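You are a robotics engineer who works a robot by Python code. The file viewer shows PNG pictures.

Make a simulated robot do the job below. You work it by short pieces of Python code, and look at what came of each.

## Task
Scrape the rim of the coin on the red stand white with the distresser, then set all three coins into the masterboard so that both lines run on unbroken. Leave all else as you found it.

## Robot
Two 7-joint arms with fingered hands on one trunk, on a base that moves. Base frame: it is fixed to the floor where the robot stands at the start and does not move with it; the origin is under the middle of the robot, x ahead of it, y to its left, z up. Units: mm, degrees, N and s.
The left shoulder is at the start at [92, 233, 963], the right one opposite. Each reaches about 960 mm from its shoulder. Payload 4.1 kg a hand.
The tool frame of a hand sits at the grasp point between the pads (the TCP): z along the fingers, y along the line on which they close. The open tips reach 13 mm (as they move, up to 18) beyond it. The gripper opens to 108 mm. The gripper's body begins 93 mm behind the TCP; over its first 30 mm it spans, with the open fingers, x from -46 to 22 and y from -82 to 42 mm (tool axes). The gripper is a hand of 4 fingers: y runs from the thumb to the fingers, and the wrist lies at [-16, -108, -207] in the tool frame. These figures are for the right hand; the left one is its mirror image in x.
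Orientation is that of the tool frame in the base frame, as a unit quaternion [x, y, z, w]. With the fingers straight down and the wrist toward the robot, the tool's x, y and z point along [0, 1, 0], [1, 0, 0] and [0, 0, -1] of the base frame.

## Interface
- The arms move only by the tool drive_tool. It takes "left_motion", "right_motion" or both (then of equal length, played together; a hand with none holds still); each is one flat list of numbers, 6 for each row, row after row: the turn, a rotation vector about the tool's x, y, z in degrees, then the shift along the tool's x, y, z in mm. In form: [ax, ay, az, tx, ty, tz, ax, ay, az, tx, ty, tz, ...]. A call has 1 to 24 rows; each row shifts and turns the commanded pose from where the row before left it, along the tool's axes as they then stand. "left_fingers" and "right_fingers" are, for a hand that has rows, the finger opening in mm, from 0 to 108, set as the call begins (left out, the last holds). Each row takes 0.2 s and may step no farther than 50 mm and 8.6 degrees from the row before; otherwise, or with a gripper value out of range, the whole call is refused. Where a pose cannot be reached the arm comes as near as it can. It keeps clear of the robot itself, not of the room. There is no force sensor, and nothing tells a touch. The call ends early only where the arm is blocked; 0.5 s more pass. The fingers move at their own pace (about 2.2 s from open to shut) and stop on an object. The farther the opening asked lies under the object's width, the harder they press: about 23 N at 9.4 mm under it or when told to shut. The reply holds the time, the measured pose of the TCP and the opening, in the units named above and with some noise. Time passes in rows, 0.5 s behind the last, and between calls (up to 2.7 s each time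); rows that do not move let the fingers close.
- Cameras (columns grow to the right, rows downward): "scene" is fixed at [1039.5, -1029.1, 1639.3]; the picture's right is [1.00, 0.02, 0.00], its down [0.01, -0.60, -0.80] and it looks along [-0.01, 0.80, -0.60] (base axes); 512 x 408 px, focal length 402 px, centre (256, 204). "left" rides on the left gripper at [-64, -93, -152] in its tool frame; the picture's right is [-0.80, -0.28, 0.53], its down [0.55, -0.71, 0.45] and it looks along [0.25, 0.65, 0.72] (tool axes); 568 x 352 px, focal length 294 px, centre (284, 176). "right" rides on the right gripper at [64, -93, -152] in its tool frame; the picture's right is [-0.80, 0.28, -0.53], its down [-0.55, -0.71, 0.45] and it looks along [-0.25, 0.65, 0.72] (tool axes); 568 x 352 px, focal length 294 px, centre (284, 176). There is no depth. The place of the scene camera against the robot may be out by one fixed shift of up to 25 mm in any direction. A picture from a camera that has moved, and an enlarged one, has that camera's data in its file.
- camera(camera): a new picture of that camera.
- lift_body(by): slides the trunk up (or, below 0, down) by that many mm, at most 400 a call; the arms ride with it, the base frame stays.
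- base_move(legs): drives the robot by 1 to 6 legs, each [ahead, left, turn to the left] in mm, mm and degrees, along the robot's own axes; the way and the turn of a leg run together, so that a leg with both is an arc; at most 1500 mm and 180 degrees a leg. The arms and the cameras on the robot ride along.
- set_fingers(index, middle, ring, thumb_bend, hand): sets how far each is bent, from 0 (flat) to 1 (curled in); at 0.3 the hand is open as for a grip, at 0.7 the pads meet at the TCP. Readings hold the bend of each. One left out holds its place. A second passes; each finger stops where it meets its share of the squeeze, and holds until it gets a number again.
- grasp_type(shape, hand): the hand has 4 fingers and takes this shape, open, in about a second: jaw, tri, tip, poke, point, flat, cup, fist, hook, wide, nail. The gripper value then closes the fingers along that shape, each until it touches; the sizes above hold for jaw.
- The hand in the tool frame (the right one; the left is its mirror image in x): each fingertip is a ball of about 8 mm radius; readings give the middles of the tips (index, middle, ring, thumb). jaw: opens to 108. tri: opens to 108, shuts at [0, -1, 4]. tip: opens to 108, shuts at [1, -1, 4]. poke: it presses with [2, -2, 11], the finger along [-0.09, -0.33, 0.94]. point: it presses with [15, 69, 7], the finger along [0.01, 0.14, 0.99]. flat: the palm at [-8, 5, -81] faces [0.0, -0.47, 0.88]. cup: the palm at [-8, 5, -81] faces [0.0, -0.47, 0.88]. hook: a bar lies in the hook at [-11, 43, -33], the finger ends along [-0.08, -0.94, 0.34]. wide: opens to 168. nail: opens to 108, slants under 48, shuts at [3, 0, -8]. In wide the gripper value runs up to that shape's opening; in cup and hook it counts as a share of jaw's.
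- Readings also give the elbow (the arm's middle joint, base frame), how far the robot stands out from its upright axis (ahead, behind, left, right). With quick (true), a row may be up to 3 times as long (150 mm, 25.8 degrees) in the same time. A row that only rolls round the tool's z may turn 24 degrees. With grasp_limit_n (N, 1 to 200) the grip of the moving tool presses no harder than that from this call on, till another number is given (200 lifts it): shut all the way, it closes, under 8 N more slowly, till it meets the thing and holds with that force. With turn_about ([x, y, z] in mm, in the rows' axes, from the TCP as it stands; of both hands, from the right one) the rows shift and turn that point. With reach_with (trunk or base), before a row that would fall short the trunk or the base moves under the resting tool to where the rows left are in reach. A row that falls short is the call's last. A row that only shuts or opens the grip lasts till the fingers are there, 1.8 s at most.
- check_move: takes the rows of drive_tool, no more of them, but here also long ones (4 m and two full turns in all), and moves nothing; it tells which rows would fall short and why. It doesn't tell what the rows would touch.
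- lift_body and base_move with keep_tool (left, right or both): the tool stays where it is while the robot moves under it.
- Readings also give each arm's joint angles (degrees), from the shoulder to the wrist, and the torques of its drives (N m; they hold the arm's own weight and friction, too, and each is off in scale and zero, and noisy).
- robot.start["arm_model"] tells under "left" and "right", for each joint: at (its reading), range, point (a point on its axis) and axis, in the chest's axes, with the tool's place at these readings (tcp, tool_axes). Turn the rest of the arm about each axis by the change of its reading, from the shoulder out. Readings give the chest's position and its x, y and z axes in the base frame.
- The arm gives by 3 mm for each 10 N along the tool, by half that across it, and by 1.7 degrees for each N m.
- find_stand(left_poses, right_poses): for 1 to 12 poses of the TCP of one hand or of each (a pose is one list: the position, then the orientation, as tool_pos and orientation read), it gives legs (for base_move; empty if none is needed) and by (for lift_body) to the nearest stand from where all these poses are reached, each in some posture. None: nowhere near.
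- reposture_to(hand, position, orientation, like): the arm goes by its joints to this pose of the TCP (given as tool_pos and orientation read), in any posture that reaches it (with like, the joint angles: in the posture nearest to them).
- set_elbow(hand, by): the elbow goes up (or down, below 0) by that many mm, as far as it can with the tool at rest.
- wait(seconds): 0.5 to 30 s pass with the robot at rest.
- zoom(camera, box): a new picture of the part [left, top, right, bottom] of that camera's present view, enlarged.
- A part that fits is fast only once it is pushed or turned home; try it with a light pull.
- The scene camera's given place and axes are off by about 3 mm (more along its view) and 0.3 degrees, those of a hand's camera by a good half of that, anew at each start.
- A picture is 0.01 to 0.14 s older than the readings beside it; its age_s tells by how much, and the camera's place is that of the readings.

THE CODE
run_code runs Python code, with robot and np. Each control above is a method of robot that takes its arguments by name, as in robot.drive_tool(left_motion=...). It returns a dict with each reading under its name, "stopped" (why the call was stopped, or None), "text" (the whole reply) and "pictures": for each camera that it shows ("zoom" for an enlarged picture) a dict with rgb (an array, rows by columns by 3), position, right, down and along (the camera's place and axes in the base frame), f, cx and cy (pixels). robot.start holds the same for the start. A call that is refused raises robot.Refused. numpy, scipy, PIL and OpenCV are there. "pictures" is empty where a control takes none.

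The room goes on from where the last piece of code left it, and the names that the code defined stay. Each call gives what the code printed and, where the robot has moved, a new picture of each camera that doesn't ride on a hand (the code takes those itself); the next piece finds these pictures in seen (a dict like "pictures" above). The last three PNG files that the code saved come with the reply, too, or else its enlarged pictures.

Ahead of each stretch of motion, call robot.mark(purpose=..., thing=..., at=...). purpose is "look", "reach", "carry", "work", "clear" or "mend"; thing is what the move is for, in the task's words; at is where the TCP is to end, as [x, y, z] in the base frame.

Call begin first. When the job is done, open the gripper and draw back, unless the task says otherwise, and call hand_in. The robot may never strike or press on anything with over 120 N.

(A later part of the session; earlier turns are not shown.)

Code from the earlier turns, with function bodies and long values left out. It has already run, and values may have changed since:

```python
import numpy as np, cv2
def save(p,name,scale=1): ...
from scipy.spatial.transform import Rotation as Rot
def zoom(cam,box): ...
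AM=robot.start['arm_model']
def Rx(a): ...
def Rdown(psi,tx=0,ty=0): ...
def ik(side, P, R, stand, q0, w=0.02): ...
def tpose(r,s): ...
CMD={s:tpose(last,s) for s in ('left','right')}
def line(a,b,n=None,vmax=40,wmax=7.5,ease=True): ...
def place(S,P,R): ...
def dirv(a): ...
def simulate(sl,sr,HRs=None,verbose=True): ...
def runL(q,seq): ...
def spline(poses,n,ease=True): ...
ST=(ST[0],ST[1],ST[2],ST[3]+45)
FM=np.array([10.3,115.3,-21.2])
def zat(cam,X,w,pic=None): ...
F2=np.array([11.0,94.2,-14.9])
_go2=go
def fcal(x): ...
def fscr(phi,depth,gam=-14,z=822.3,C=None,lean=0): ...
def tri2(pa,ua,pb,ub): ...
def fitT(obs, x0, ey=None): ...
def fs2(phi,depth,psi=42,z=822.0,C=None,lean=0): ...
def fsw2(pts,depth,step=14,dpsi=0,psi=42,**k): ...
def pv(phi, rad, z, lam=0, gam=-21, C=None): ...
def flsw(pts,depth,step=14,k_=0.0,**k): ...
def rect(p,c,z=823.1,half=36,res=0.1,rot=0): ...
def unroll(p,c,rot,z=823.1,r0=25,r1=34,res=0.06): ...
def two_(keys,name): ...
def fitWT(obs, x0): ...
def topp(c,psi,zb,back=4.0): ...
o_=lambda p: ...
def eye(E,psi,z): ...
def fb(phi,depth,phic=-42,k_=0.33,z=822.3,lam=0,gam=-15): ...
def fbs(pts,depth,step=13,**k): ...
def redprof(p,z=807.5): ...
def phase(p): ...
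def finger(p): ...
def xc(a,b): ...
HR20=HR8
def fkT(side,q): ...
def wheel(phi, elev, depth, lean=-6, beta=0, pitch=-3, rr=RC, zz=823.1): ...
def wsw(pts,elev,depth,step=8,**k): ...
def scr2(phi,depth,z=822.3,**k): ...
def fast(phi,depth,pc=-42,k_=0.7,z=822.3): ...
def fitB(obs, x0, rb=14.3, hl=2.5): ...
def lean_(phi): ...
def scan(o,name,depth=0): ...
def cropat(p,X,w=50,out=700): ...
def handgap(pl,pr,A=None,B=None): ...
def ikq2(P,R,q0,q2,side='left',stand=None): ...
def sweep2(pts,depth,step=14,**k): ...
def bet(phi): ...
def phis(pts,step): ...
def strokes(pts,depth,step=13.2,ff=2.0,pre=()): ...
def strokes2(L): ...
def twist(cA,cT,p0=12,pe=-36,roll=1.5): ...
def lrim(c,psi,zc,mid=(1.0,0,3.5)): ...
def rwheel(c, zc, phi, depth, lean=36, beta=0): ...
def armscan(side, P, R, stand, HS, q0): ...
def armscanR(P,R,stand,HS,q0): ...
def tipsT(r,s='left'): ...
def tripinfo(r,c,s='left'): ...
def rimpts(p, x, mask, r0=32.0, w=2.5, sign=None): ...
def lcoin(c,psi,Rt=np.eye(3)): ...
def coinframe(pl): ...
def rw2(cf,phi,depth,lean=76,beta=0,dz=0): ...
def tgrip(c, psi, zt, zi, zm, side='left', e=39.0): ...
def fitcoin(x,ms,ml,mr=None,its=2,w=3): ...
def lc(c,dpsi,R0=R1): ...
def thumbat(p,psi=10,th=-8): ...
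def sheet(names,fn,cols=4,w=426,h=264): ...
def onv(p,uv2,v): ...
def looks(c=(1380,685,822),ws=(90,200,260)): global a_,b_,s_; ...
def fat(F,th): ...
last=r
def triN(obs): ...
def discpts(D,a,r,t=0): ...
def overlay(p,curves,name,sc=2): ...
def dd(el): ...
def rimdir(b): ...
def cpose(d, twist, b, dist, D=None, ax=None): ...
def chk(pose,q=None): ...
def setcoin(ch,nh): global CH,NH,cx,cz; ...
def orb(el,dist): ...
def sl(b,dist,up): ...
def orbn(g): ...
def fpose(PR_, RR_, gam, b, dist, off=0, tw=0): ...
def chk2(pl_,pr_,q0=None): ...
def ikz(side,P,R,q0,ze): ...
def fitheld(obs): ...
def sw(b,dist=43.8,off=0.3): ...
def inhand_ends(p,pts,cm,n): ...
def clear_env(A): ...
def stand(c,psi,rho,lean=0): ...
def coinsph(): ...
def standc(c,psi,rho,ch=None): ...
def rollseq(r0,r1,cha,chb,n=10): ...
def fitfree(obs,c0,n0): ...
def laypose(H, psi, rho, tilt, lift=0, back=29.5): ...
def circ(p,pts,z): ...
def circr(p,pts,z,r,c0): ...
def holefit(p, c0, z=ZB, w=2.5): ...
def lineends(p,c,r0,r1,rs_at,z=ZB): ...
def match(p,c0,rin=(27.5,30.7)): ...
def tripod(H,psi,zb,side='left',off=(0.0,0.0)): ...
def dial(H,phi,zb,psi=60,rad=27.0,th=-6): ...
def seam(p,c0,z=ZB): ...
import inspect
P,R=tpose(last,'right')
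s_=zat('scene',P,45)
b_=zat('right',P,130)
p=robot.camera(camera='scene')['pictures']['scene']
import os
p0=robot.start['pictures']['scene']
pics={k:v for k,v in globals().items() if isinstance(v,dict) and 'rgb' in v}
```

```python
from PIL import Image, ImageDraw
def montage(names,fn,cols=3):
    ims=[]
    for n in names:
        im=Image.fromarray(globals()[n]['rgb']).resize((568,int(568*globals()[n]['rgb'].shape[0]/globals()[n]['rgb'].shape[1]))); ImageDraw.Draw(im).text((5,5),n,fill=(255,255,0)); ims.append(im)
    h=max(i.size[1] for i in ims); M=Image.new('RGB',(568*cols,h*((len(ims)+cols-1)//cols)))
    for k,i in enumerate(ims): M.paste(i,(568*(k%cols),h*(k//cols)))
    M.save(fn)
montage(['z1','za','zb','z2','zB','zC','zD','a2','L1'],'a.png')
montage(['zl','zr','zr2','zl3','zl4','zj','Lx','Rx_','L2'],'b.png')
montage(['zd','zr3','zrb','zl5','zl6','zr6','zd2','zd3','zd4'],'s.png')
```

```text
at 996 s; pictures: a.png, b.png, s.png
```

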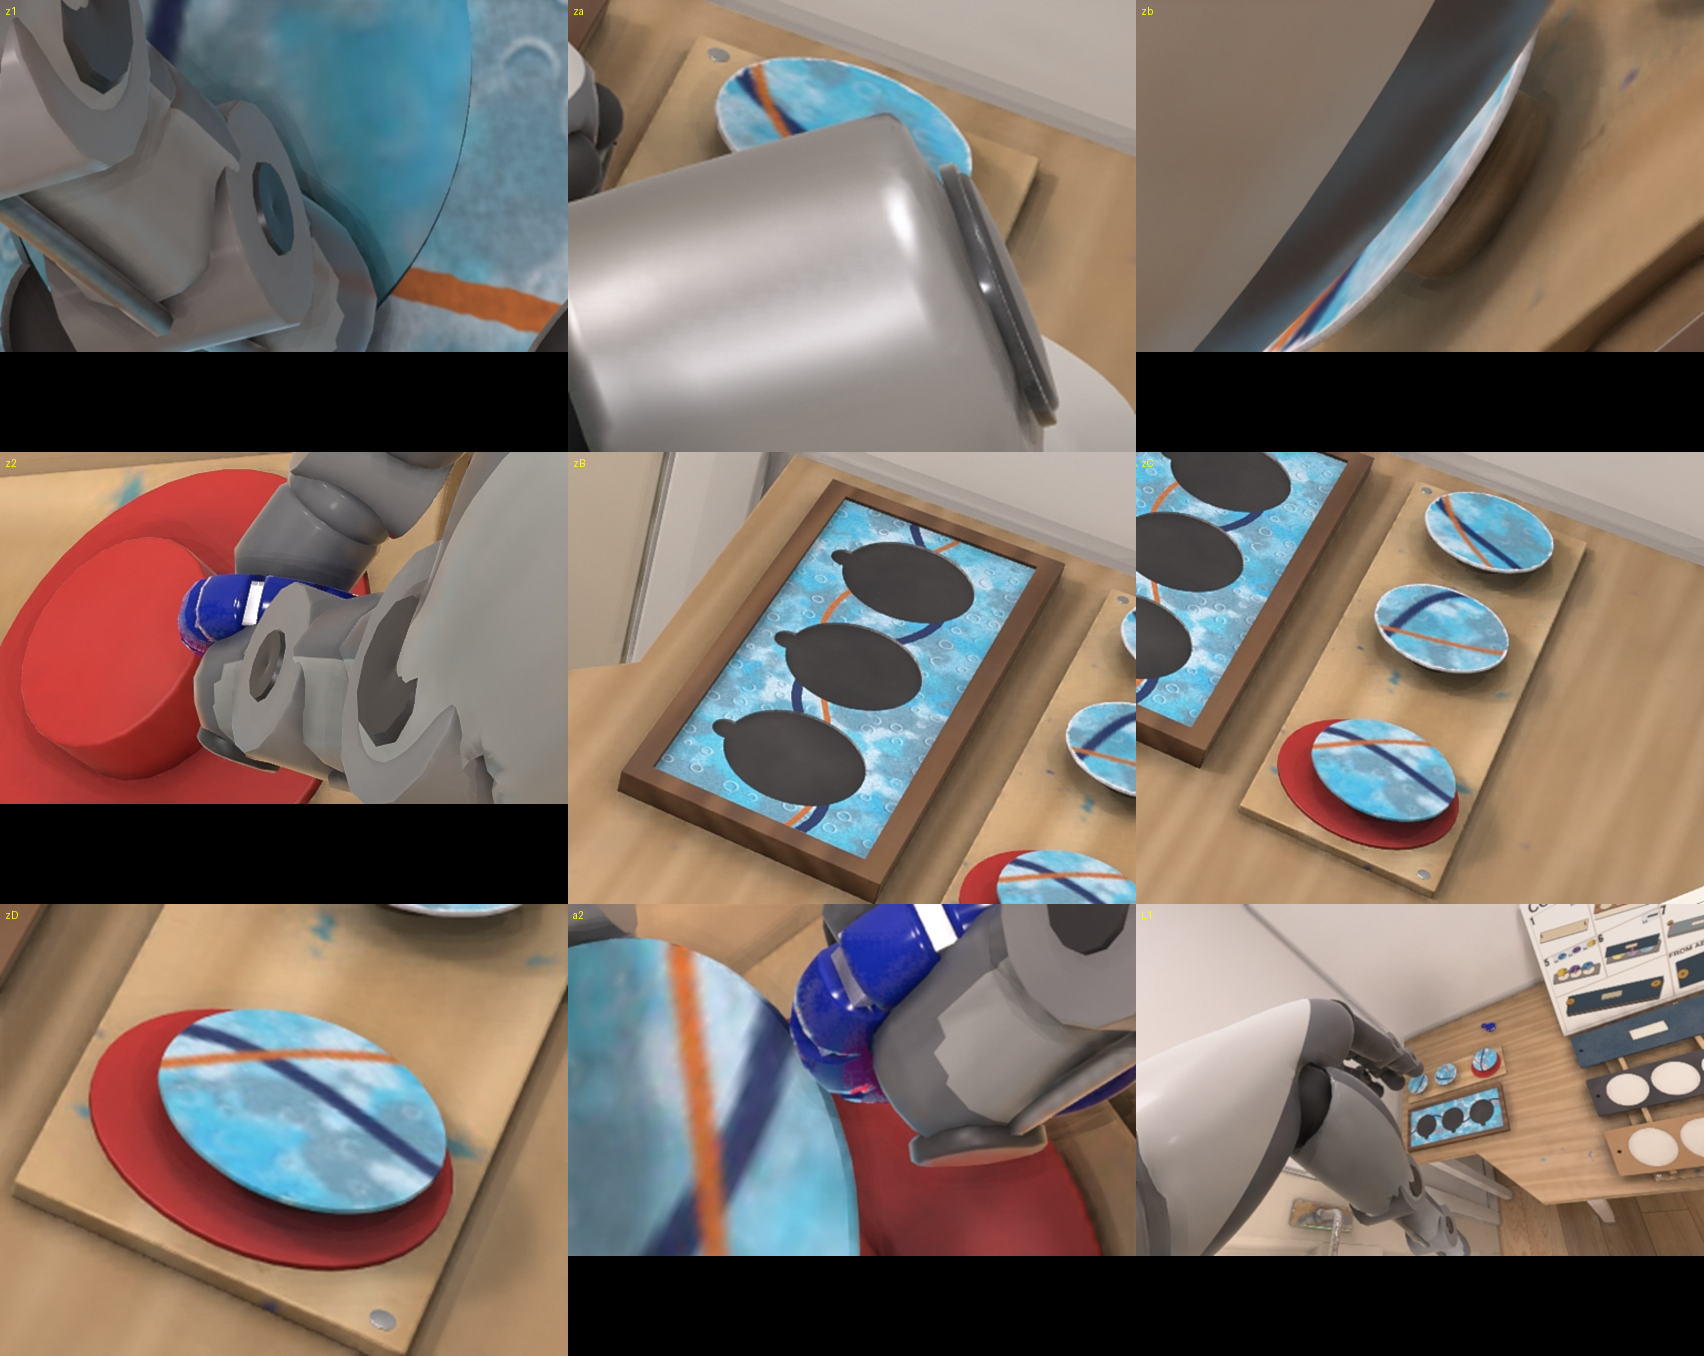

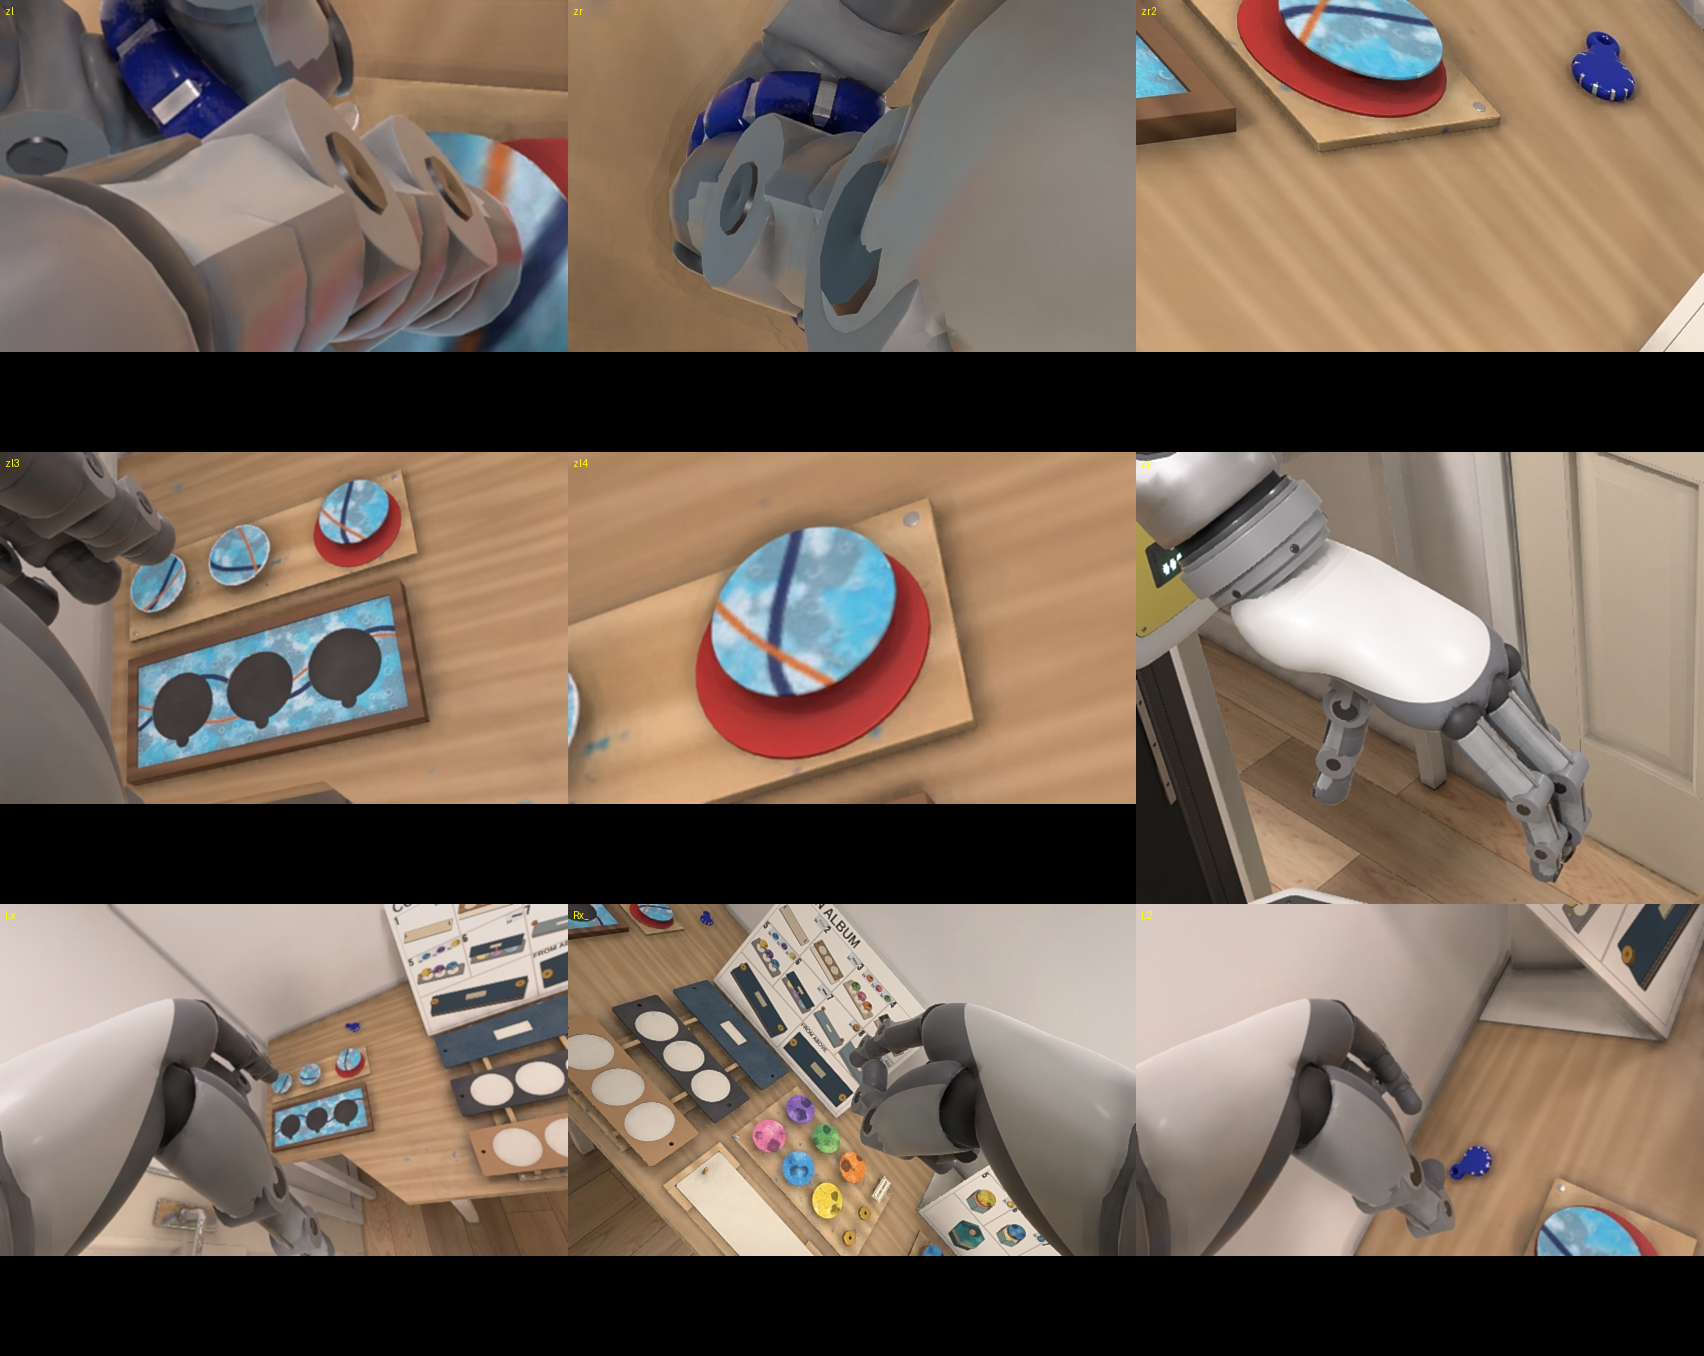

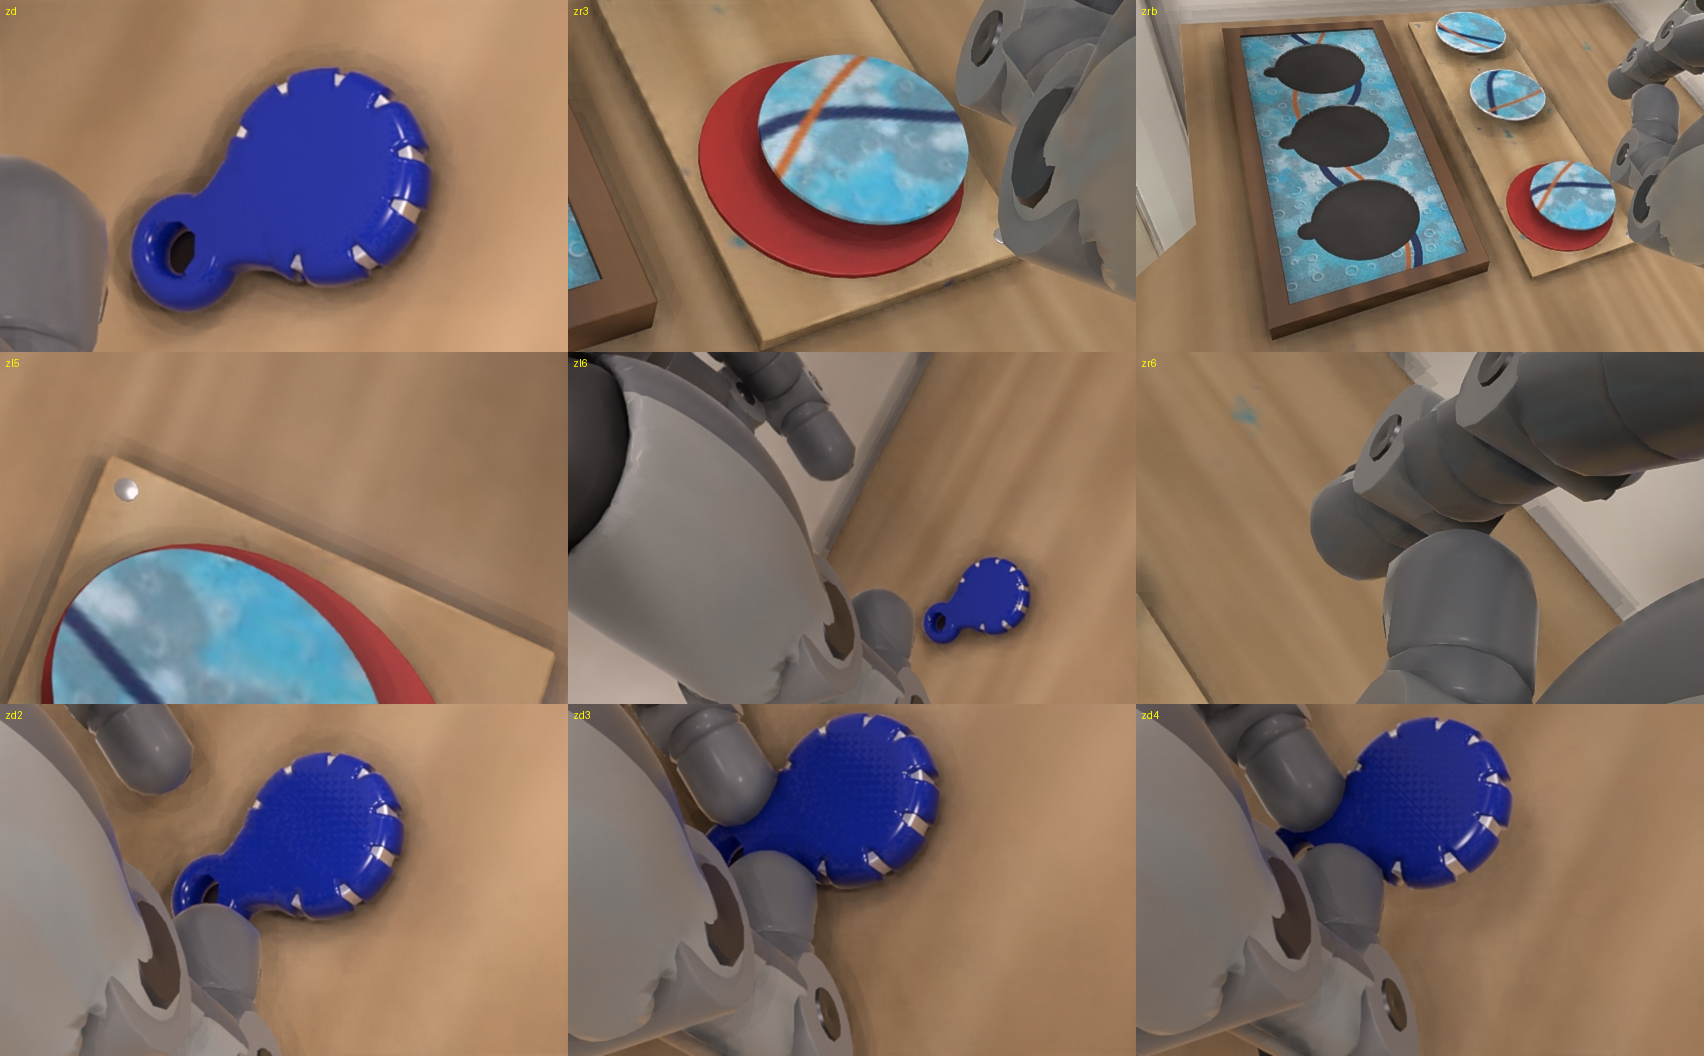

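```python
import linecache,re
ks=sorted([k for k in linecache.cache if re.fullmatch(r'code\d+',k)],key=lambda k:int(k[4:]))
print(len(ks))
out=[]
for k in ks:
    src=''.join(linecache.cache[k][2])
    if "'work'" in src or '"work"' in src:
        m=re.findall(r"thing=['\"](.*?)['\"]",src); cm=re.findall(r'#\s*(.*)',src)
        out.append((k,m[-1][:50] if m else '', 'QUICK' if 'quick' in src else '', ' | '.join(cm)[:110]))
for o in out: print(*o)
```

```text
653
code48 coin on the red stand  
code50 rim of the coin on the red stand  
code70 rim of the coin on the red stand  
code123 distresser  
code133 rim of the coin on the red stand  
code144 rim of the coin on the red stand QUICK 
code155 rim of the coin on the red stand  
code156 rim of the coin on the red stand  
code189 rim of the coin on the red stand  
code190 rim of the coin on the red stand  
code195 coin on the red stand  
code196 coin on the red stand  
code198 rim of the coin on the red stand QUICK 
code199 coin on the red stand  
code208 rim of the coin on the red stand QUICK 
code213 coin on the red stand  
code214 rim of the coin on the red stand  
code222 coin on the red stand QUICK 
code226 coin on the red stand  
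code230 coin on the red stand  
code233 coin on the red stand  
code234 coin on the red stand  
code236 rim of the coin on the red stand QUICK 
code237 rim of the coin on the red stand QUICK 
code245 coin on the red stand  
code248 coin on the red stand  
code255 rim of the coin on the red stand QUICK 
code259 rim of the coin on the red stand  
code263 rim of the coin on the red stand  
code264 rim of the coin on the red stand QUICK 
code265 rim of the coin on the red stand QUICK 
code280 coin on the red stand  
code290 rim of the coin on the red stand  
code299 coin on the red stand  
code320 coin on the red stand QUICK 
code322 rim of the coin on the red stand  
code329 rim of the coin on the red stand  
code335 rim of the coin on the red stand  
code369 rim of the coin on the red stand  
code397 rim of the coin on the red stand  
code400   
code419 rim of the coin on the red stand  
code438 rim of the coin on the red stand  
code439 rim of the coin on the red stand  
code461 distresser  
code466 rim of the coin on the red stand QUICK disc touches the point (rr, zz) of the coin from the direction elev above the outward horizontal
code477   
code490 rim of the coin on the red stand  
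code493 rim of the coin on the red stand QUICK 
code499 coin on the red stand QUICK 
code507 coin on the red stand  
code513 rim of the coin on the red stand QUICK 
code519 rim of the coin on the red stand QUICK 
code521 rim of the coin on the red stand QUICK 
code524 coin on the red stand  
code530 rim of the coin on the red stand  
code549 rim of the coin on the red stand  
code592 scrape the rim of the coin with the distresser  
code597 scrape the rim of the coin with the distresser  
code607 scrape the rim of the coin with the distresser  
code612 roll the coin round in the grip  
code628 scrape the rim of the coin with the distresser  
code633 scrape the rim of the coin with the distresser  
code642 turn the coin in the middle hole till both lines m  
code643 turn the coin in the middle hole till both lines m  
code652  QUICK \s*(.*)',src)
at 996 s; pictures: none, as the robot has not moved
```

```python
z=zoom('scene',[0,10,130,114]); save(z,'a.png',2)
montage(['zh','zh2','zb_','zs8','L0','R7','L7','R8','L8','L9','R9','R10'],'b.png')
Image.fromarray(np.vstack([robot.start['pictures']['left']['rgb'],robot.start['pictures']['right']['rgb']])).resize((1136,1408)).save('s.png')
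```

```text
at 996 s; pictures: a.png, b.png, s.png
```

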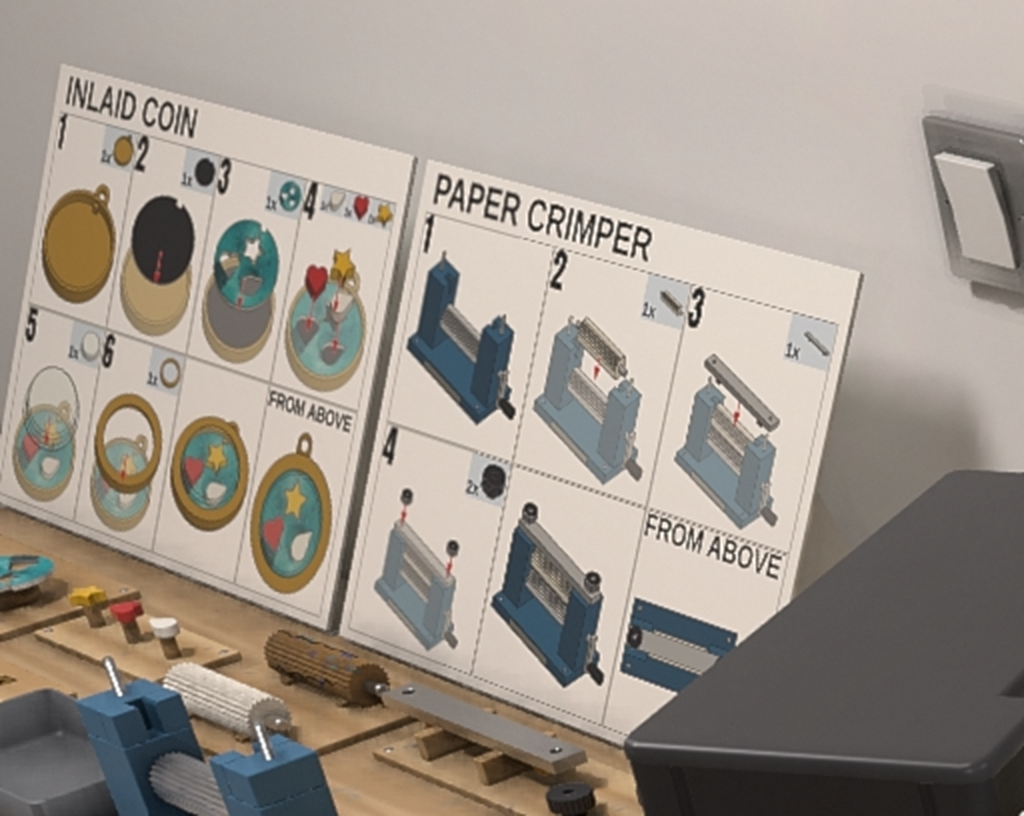

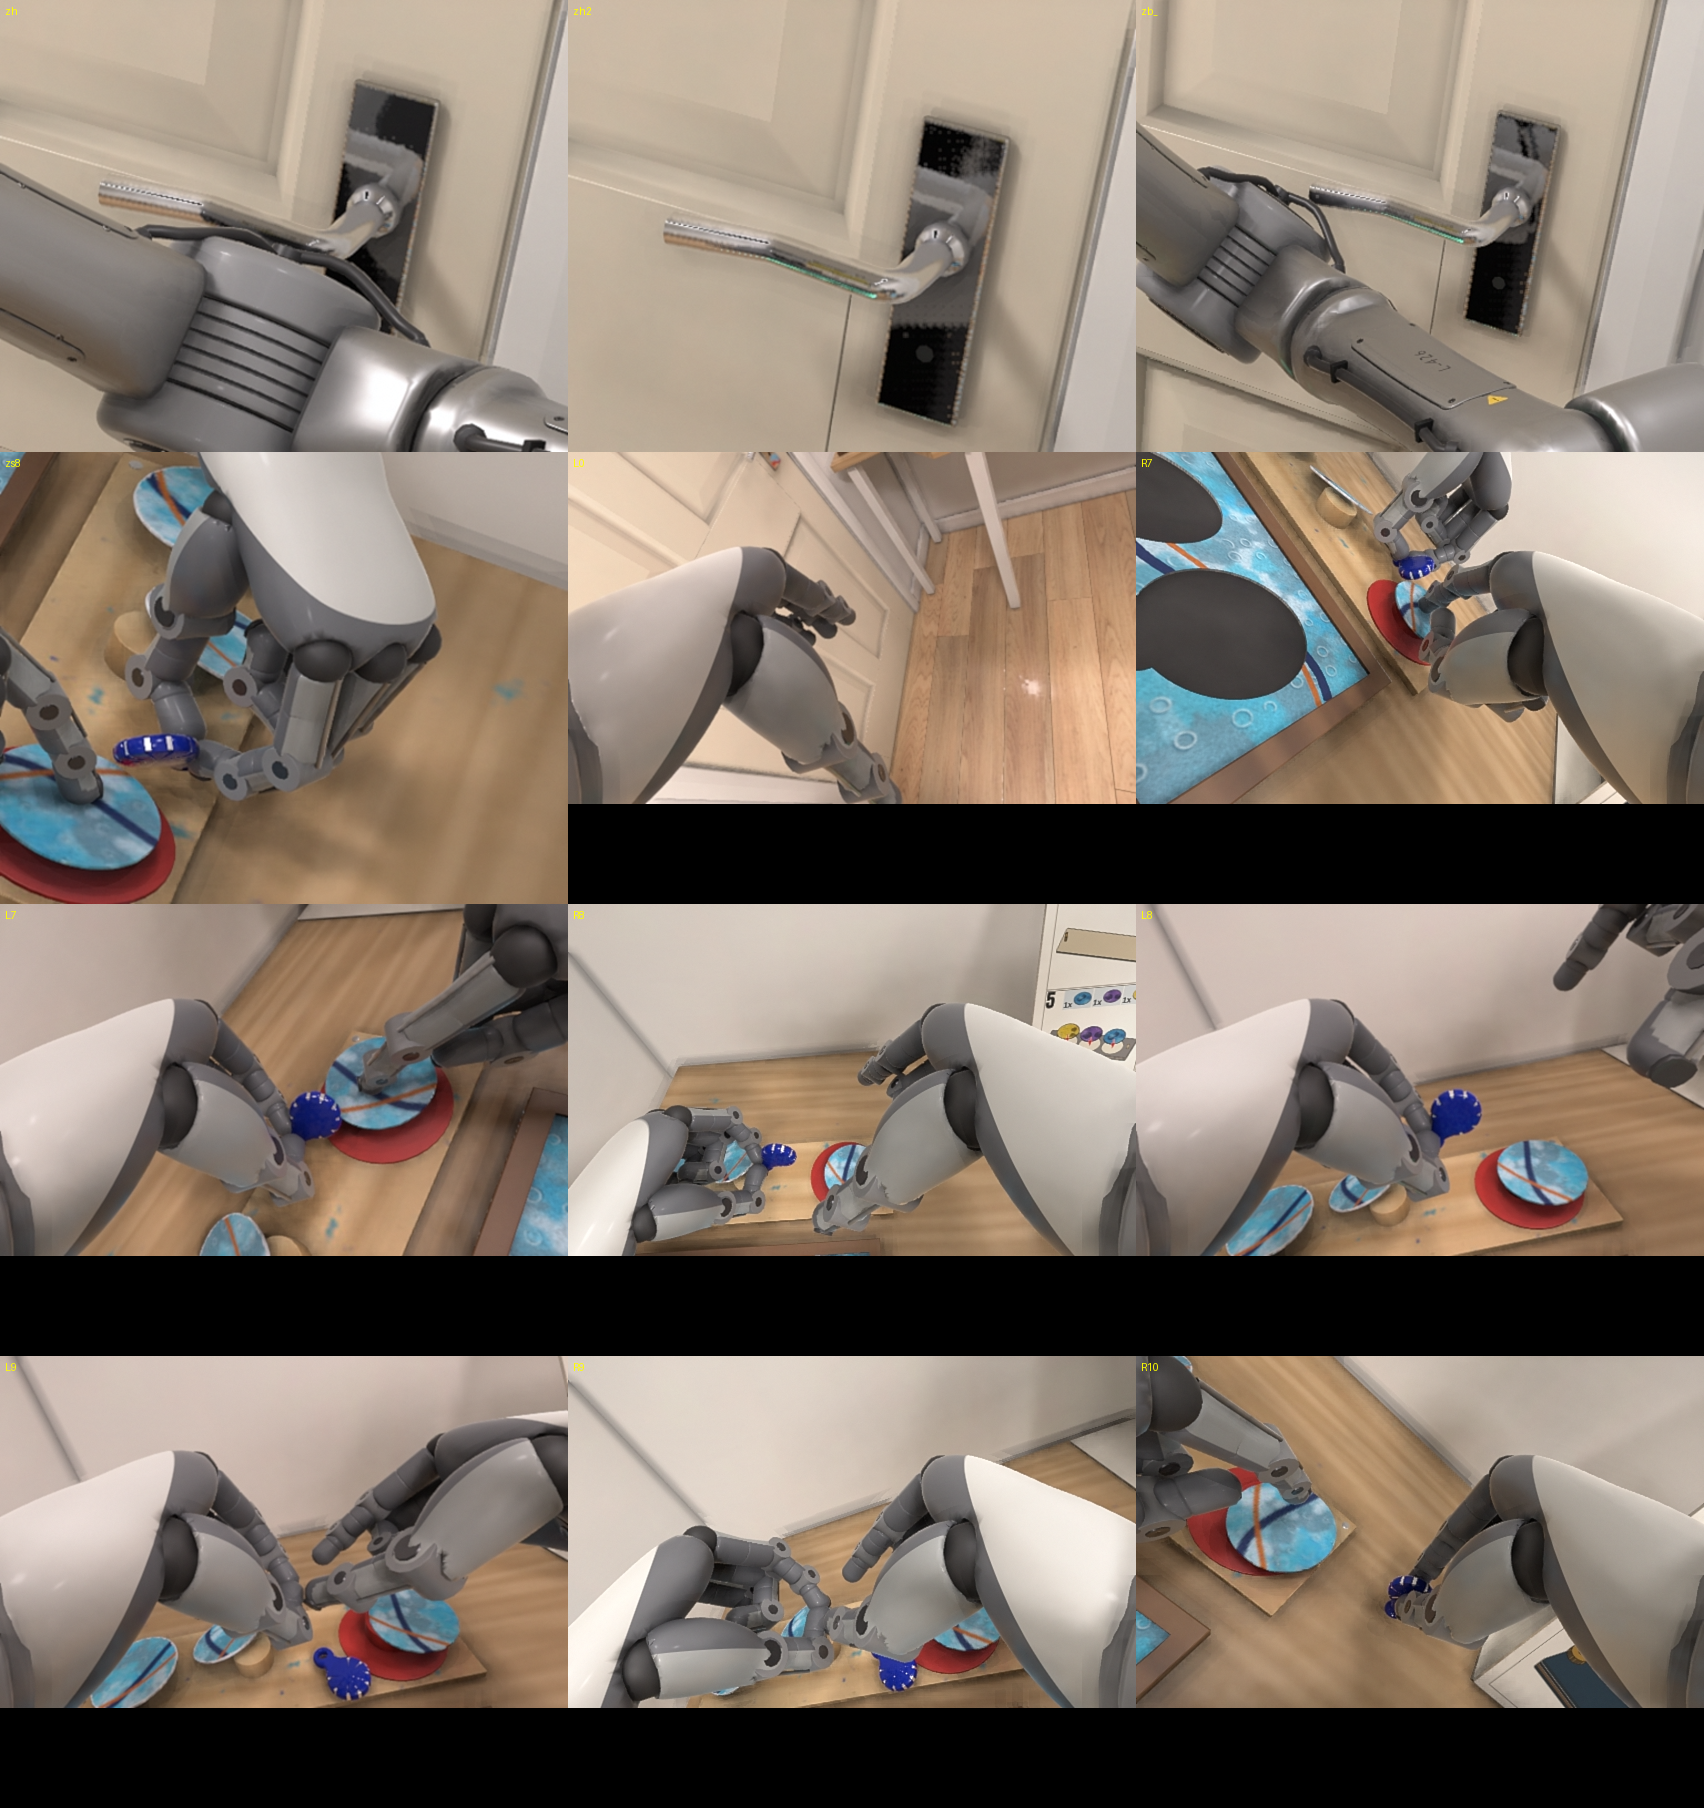

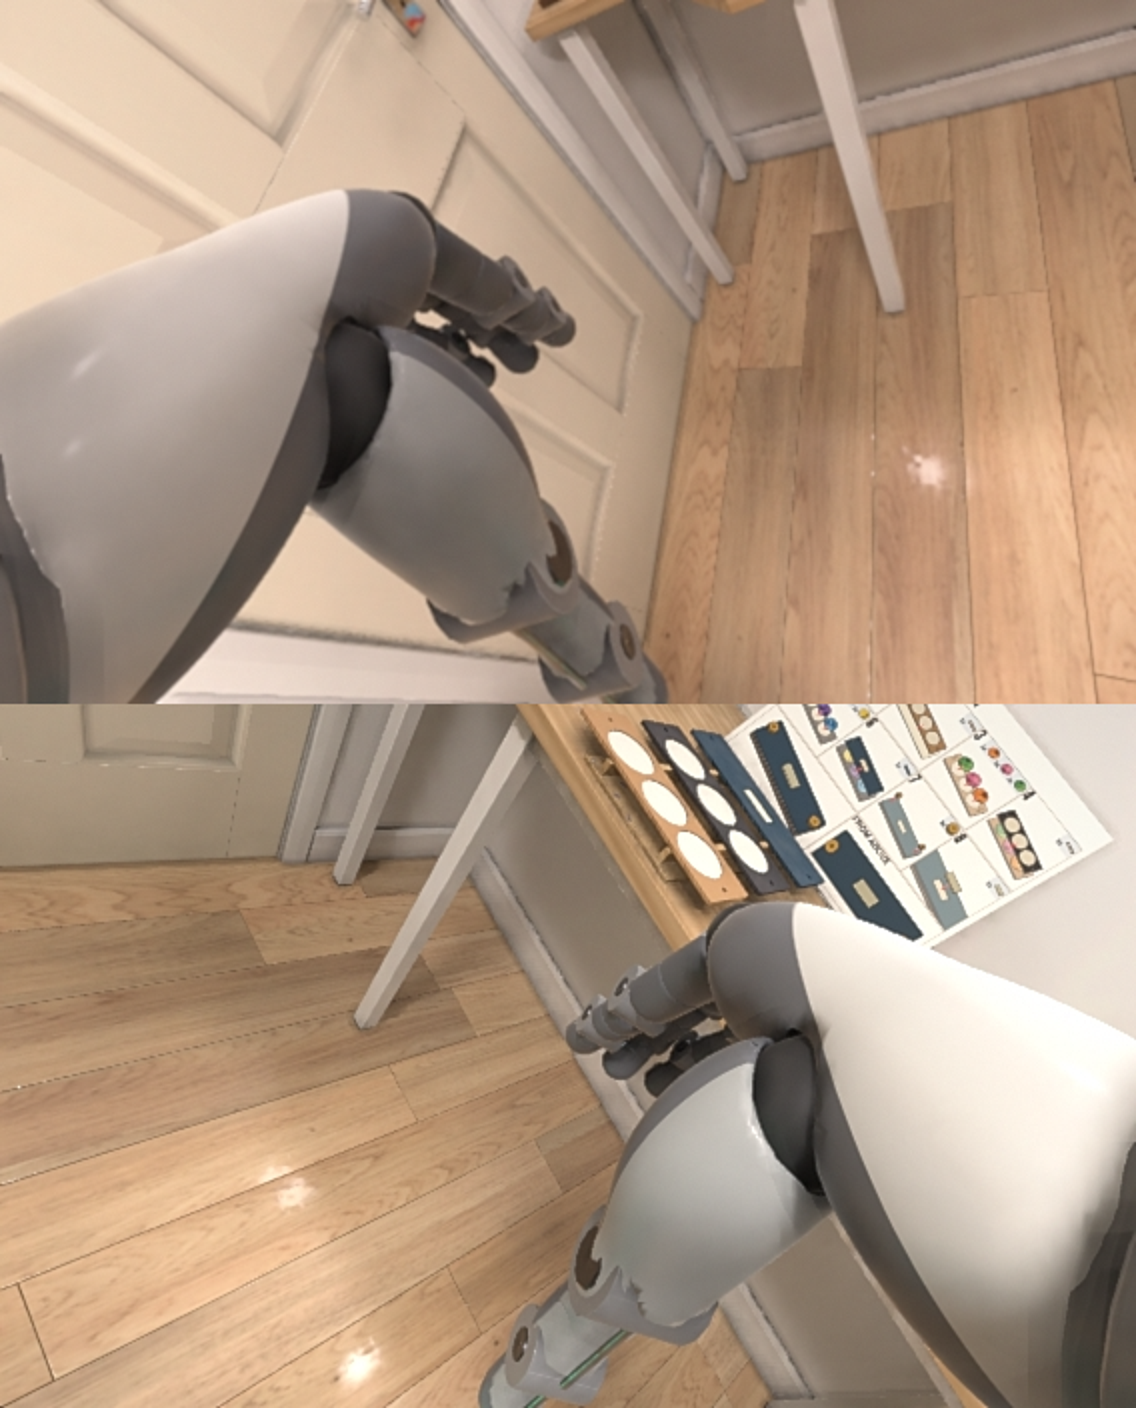

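```python
z=zoom('scene',[40,105,110,161]); save(z,'a.png',2)
z=zoom('scene',[0,70,85,138]); save(z,'b.png',2)
im=Image.fromarray(robot.start['pictures']['scene']['rgb']).crop((40,90,180,170)).resize((1260,720),Image.BICUBIC); im.save('s.png')
```

```text
at 996 s; pictures: a.png, b.png, s.png
```

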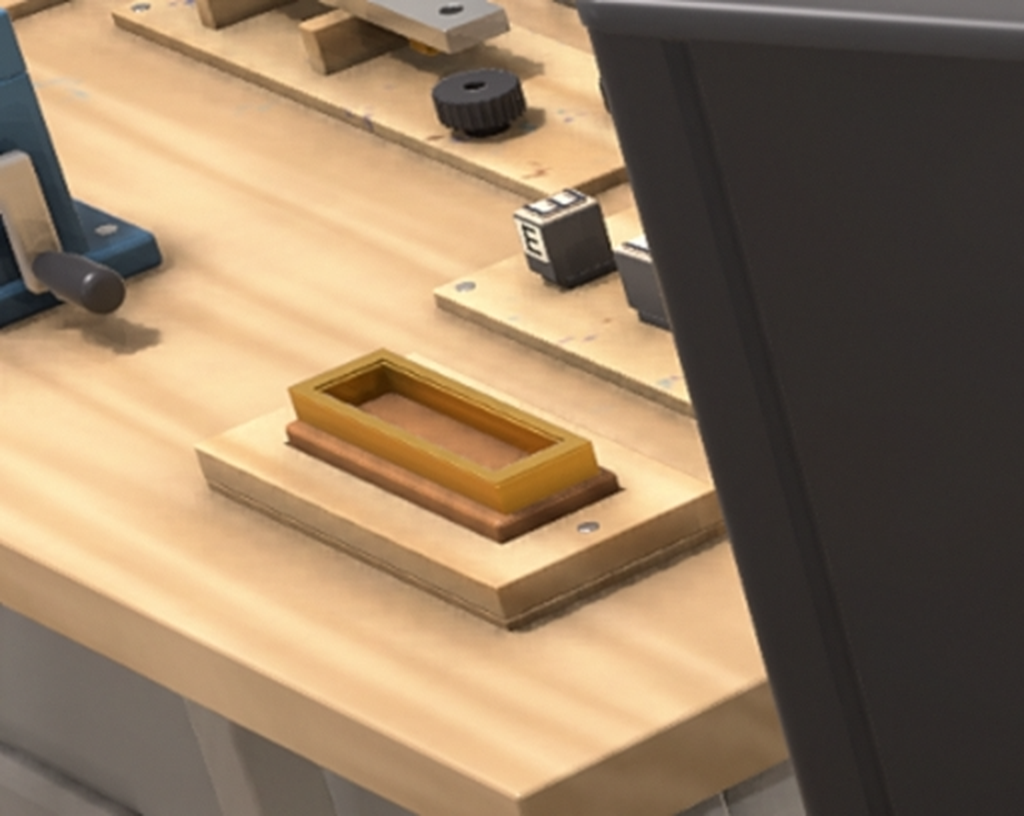

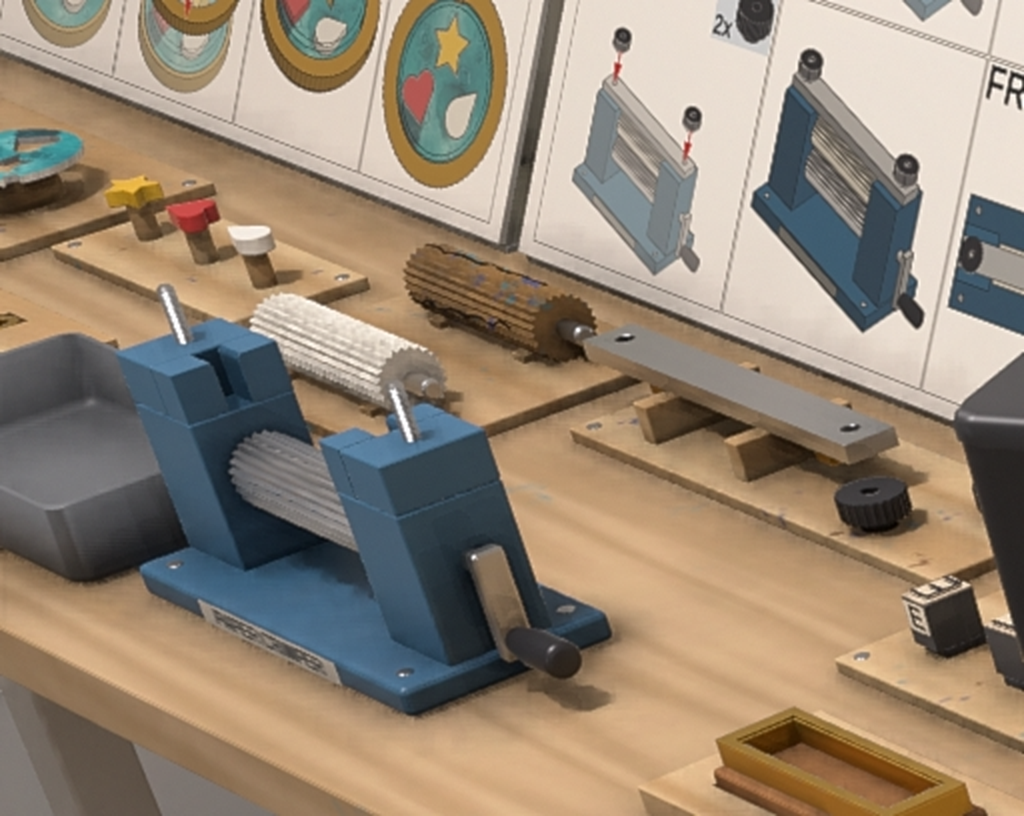

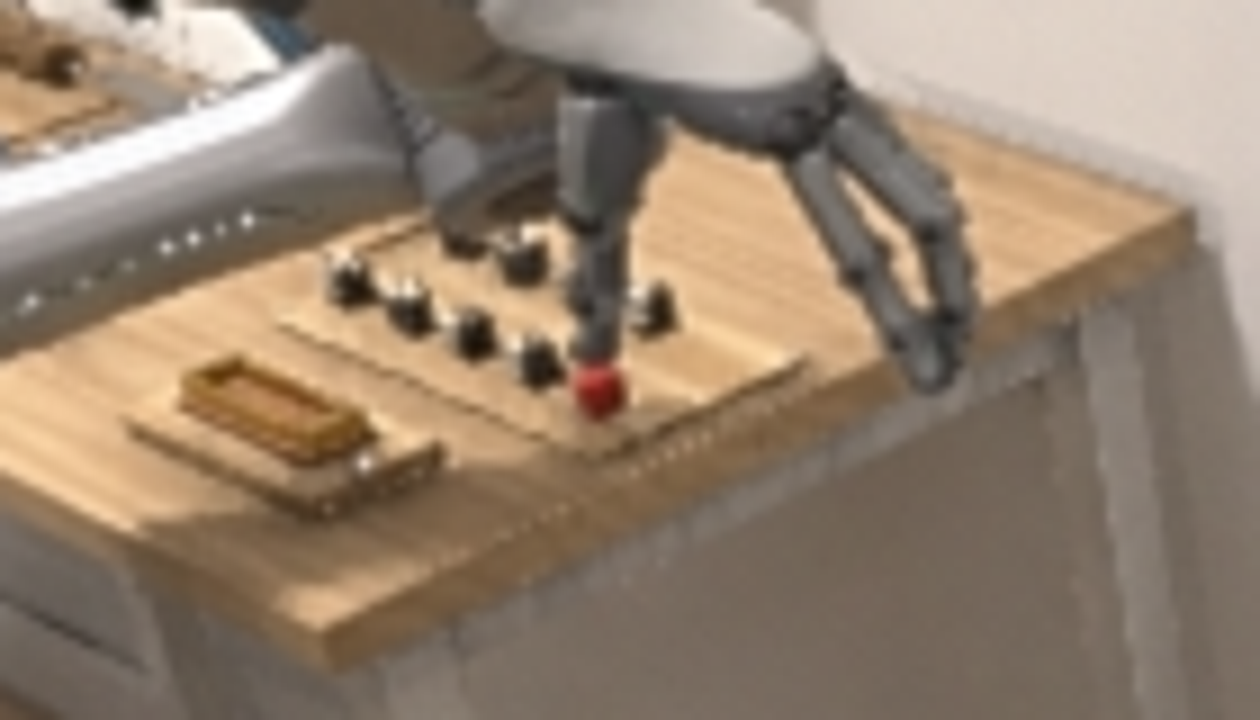

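```python
print(AM['right']['range'])
def dlay(ct,psi,gam,lam,DC=np.array([1.2,-6.5,2.4]),lift=0):
    # distresser standing on its edge at ct, leaning lam toward azimuth psi, eyelet raised by gam
    y=dirv(psi); Z=np.array([0,0,1.]); l=np.radians(lam); g=np.radians(gam)
    up=y*np.sin(l)+Z*np.cos(l); n=y*np.cos(l)-Z*np.sin(l); e=dirv(psi-90)
    x=-(e*np.cos(g)+up*np.sin(g)); R_=np.c_[x,n,np.cross(x,n)]
    c=np.r_[ct[:2],800+lift]+15.2*up-2.0*n
    return c-R_@DC,R_
q0=np.array(last['right_joint angles'])
for psi,gam,lam in [(97,45,20),(90,50,20),(80,60,20),(110,35,20),(120,25,20),(135,10,20),(97,45,0),(70,70,15)]:
    g=dlay((1512,587),psi,gam,lam)
    seq=line(CMD['right'],g,n=12); o=simulate([CMD['left']],seq,HR20,verbose=False)
    q=q0
    for a in seq: q,e,p=ik('right',*a,ST,q)
    A=place(HR20,*g)
    print(psi,gam,lam,g[0].round(),'q',q.round(),'err',round(e,1),'max err',o[:,6].max().round(),'elbow',p[3].round(),'poster',o[:,4].min().round(),'wall',o[:,3].min().round(),'hands',o[:,0].min().round(),'env',round(clear_env(A),1))
```

```text
[[-66.0, 170.0], [-23.0, 147.0], [-147.0, 147.0], [2.0, 144.0], [-164.0, 164.0], [-115.0, 115.0], [-172.0, 172.0]]
97 45 20 [1510.  597.  815.] q [  89.   26. -128.   88.   21.  -38.   46.] err 0.0 max err 0.0 elbow [1387.  286. 1233.] poster 22.0 wall 94.0 hands 49.0 env -0.7
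90 50 20 [1511.  597.  815.] q [  84.   25. -123.   87.   21.  -49.   43.] err 0.0 max err 0.0 elbow [1385.  284. 1206.] poster 24.0 wall 95.0 hands 25.0 env -0.6
80 60 20 [1512.  597.  815.] q [  80.   21. -119.   84.   19.  -64.   42.] err 0.0 max err 0.0 elbow [1373.  299. 1168.] poster 28.0 wall 92.0 hands -10.0 env -0.4
110 35 20 [1508.  597.  815.] q [  96.   24. -141.   82.    9.  -13.   63.] err 0.0 max err 0.0 elbow [1377.  307. 1278.] poster 18.0 wall 94.0 hands 90.0 env -0.9
120 25 20 [1507.  596.  815.] q [  95.   24. -140.   70.  -12.   10.   80.] err 0.0 max err 0.0 elbow [1380.  302. 1270.] poster 1.0 wall 91.0 hands 118.0 env -1.1
135 10 20 [1505.  595.  815.] q [  86.   23. -124.   48.  -29.   44.   81.] err 0.0 max err 0.0 elbow [1380.  299. 1210.] poster -37.0 wall 35.0 hands 118.0 env -1.2
97 45 0 [1511.  591.  818.] q [  75.   37. -115.   88.  -12.  -36.   64.] err 0.0 max err 0.0 elbow [1403.  194. 1171.] poster 23.0 wall 94.0 hands 102.0 env 5.5
70 70 15 [1513.  596.  815.] q [  75.   16. -118.   78.   14.  -77.   45.] err 0.0 max err 0.0 elbow [1354.  315. 1129.] poster 32.0 wall 89.0 hands -24.0 env 1.6
at 996 s; pictures: none, as the robot has not moved
```

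```python
print(FM,F2); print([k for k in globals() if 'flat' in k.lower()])
g=dlay((1508,588),100,42,18); print(g[0],g[1])
pre=dlay((1495,592),100,42,12,lift=35)
mid=line(CMD['right'],pre,n=2,ease=False)[0]; mid=(np.array([1420,585,900.]),mid[1])
print('turn',np.degrees(Rot.from_matrix(CMD['right'][1].T@pre[1]).magnitude()))
seqR=spline([CMD['right'],mid,pre],22)
P0,R0=CMD['left']
for park in [(np.array([1130,760,930.]),Rdown(50)),(np.array([1150,770,900.]),Rdown(45)),(np.array([1120,740,900.]),Rdown(45)@Rx(10)),(np.array([1130,750,960.]),Rdown(45)@Rx(20))]:
    seqL=[(P0+[0,0,4],R0)]+spline([(P0+[0,0,4],R0),(P0+[-5,0,25],R0),park],16)
    o=runL(np.array(last['left_joint angles']),seqL); print(park[0],o[-1],o[:,-1].min(),o[:,-2].min())
o=simulate(seqL,seqR,HR20)
```

```text
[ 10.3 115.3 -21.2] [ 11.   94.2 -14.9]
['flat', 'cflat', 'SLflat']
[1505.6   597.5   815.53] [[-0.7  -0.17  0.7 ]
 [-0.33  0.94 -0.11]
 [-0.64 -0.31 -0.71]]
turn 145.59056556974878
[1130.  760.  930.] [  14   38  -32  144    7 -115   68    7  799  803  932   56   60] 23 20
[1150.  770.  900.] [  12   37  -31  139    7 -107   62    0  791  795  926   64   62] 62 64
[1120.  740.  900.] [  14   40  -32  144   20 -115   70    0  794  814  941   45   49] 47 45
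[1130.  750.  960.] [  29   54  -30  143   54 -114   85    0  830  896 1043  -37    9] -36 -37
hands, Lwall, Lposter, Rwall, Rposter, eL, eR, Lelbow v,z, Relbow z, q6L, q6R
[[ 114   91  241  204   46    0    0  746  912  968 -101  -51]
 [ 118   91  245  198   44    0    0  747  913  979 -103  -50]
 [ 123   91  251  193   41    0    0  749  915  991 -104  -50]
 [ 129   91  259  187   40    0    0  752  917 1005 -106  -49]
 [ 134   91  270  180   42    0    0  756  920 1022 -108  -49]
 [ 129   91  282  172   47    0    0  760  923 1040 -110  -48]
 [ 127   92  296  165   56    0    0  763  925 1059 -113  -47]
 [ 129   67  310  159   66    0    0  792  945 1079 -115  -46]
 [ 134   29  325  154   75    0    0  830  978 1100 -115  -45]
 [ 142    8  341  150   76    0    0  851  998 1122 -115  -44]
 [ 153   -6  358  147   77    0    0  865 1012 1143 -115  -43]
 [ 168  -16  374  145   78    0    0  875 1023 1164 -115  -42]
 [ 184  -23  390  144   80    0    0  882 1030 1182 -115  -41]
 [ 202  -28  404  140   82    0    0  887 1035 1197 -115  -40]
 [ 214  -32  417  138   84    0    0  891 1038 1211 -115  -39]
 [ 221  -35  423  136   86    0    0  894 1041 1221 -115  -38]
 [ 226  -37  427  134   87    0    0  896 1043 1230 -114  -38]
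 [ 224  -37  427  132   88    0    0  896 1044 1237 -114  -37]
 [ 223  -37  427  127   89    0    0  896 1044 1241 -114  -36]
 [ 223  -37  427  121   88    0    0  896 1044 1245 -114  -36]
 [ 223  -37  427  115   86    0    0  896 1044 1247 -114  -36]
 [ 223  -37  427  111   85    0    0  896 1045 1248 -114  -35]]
at 996 s; pictures: none, as the robot has not moved
```

```python
s_=zat('scene',(1415,790,822),64); save(s_,'s.png',2)
b_=zat('right',(1415,790,822),110); save(b_,'b.png',2)
```

```text
at 996 s; pictures: s.png, b.png
```

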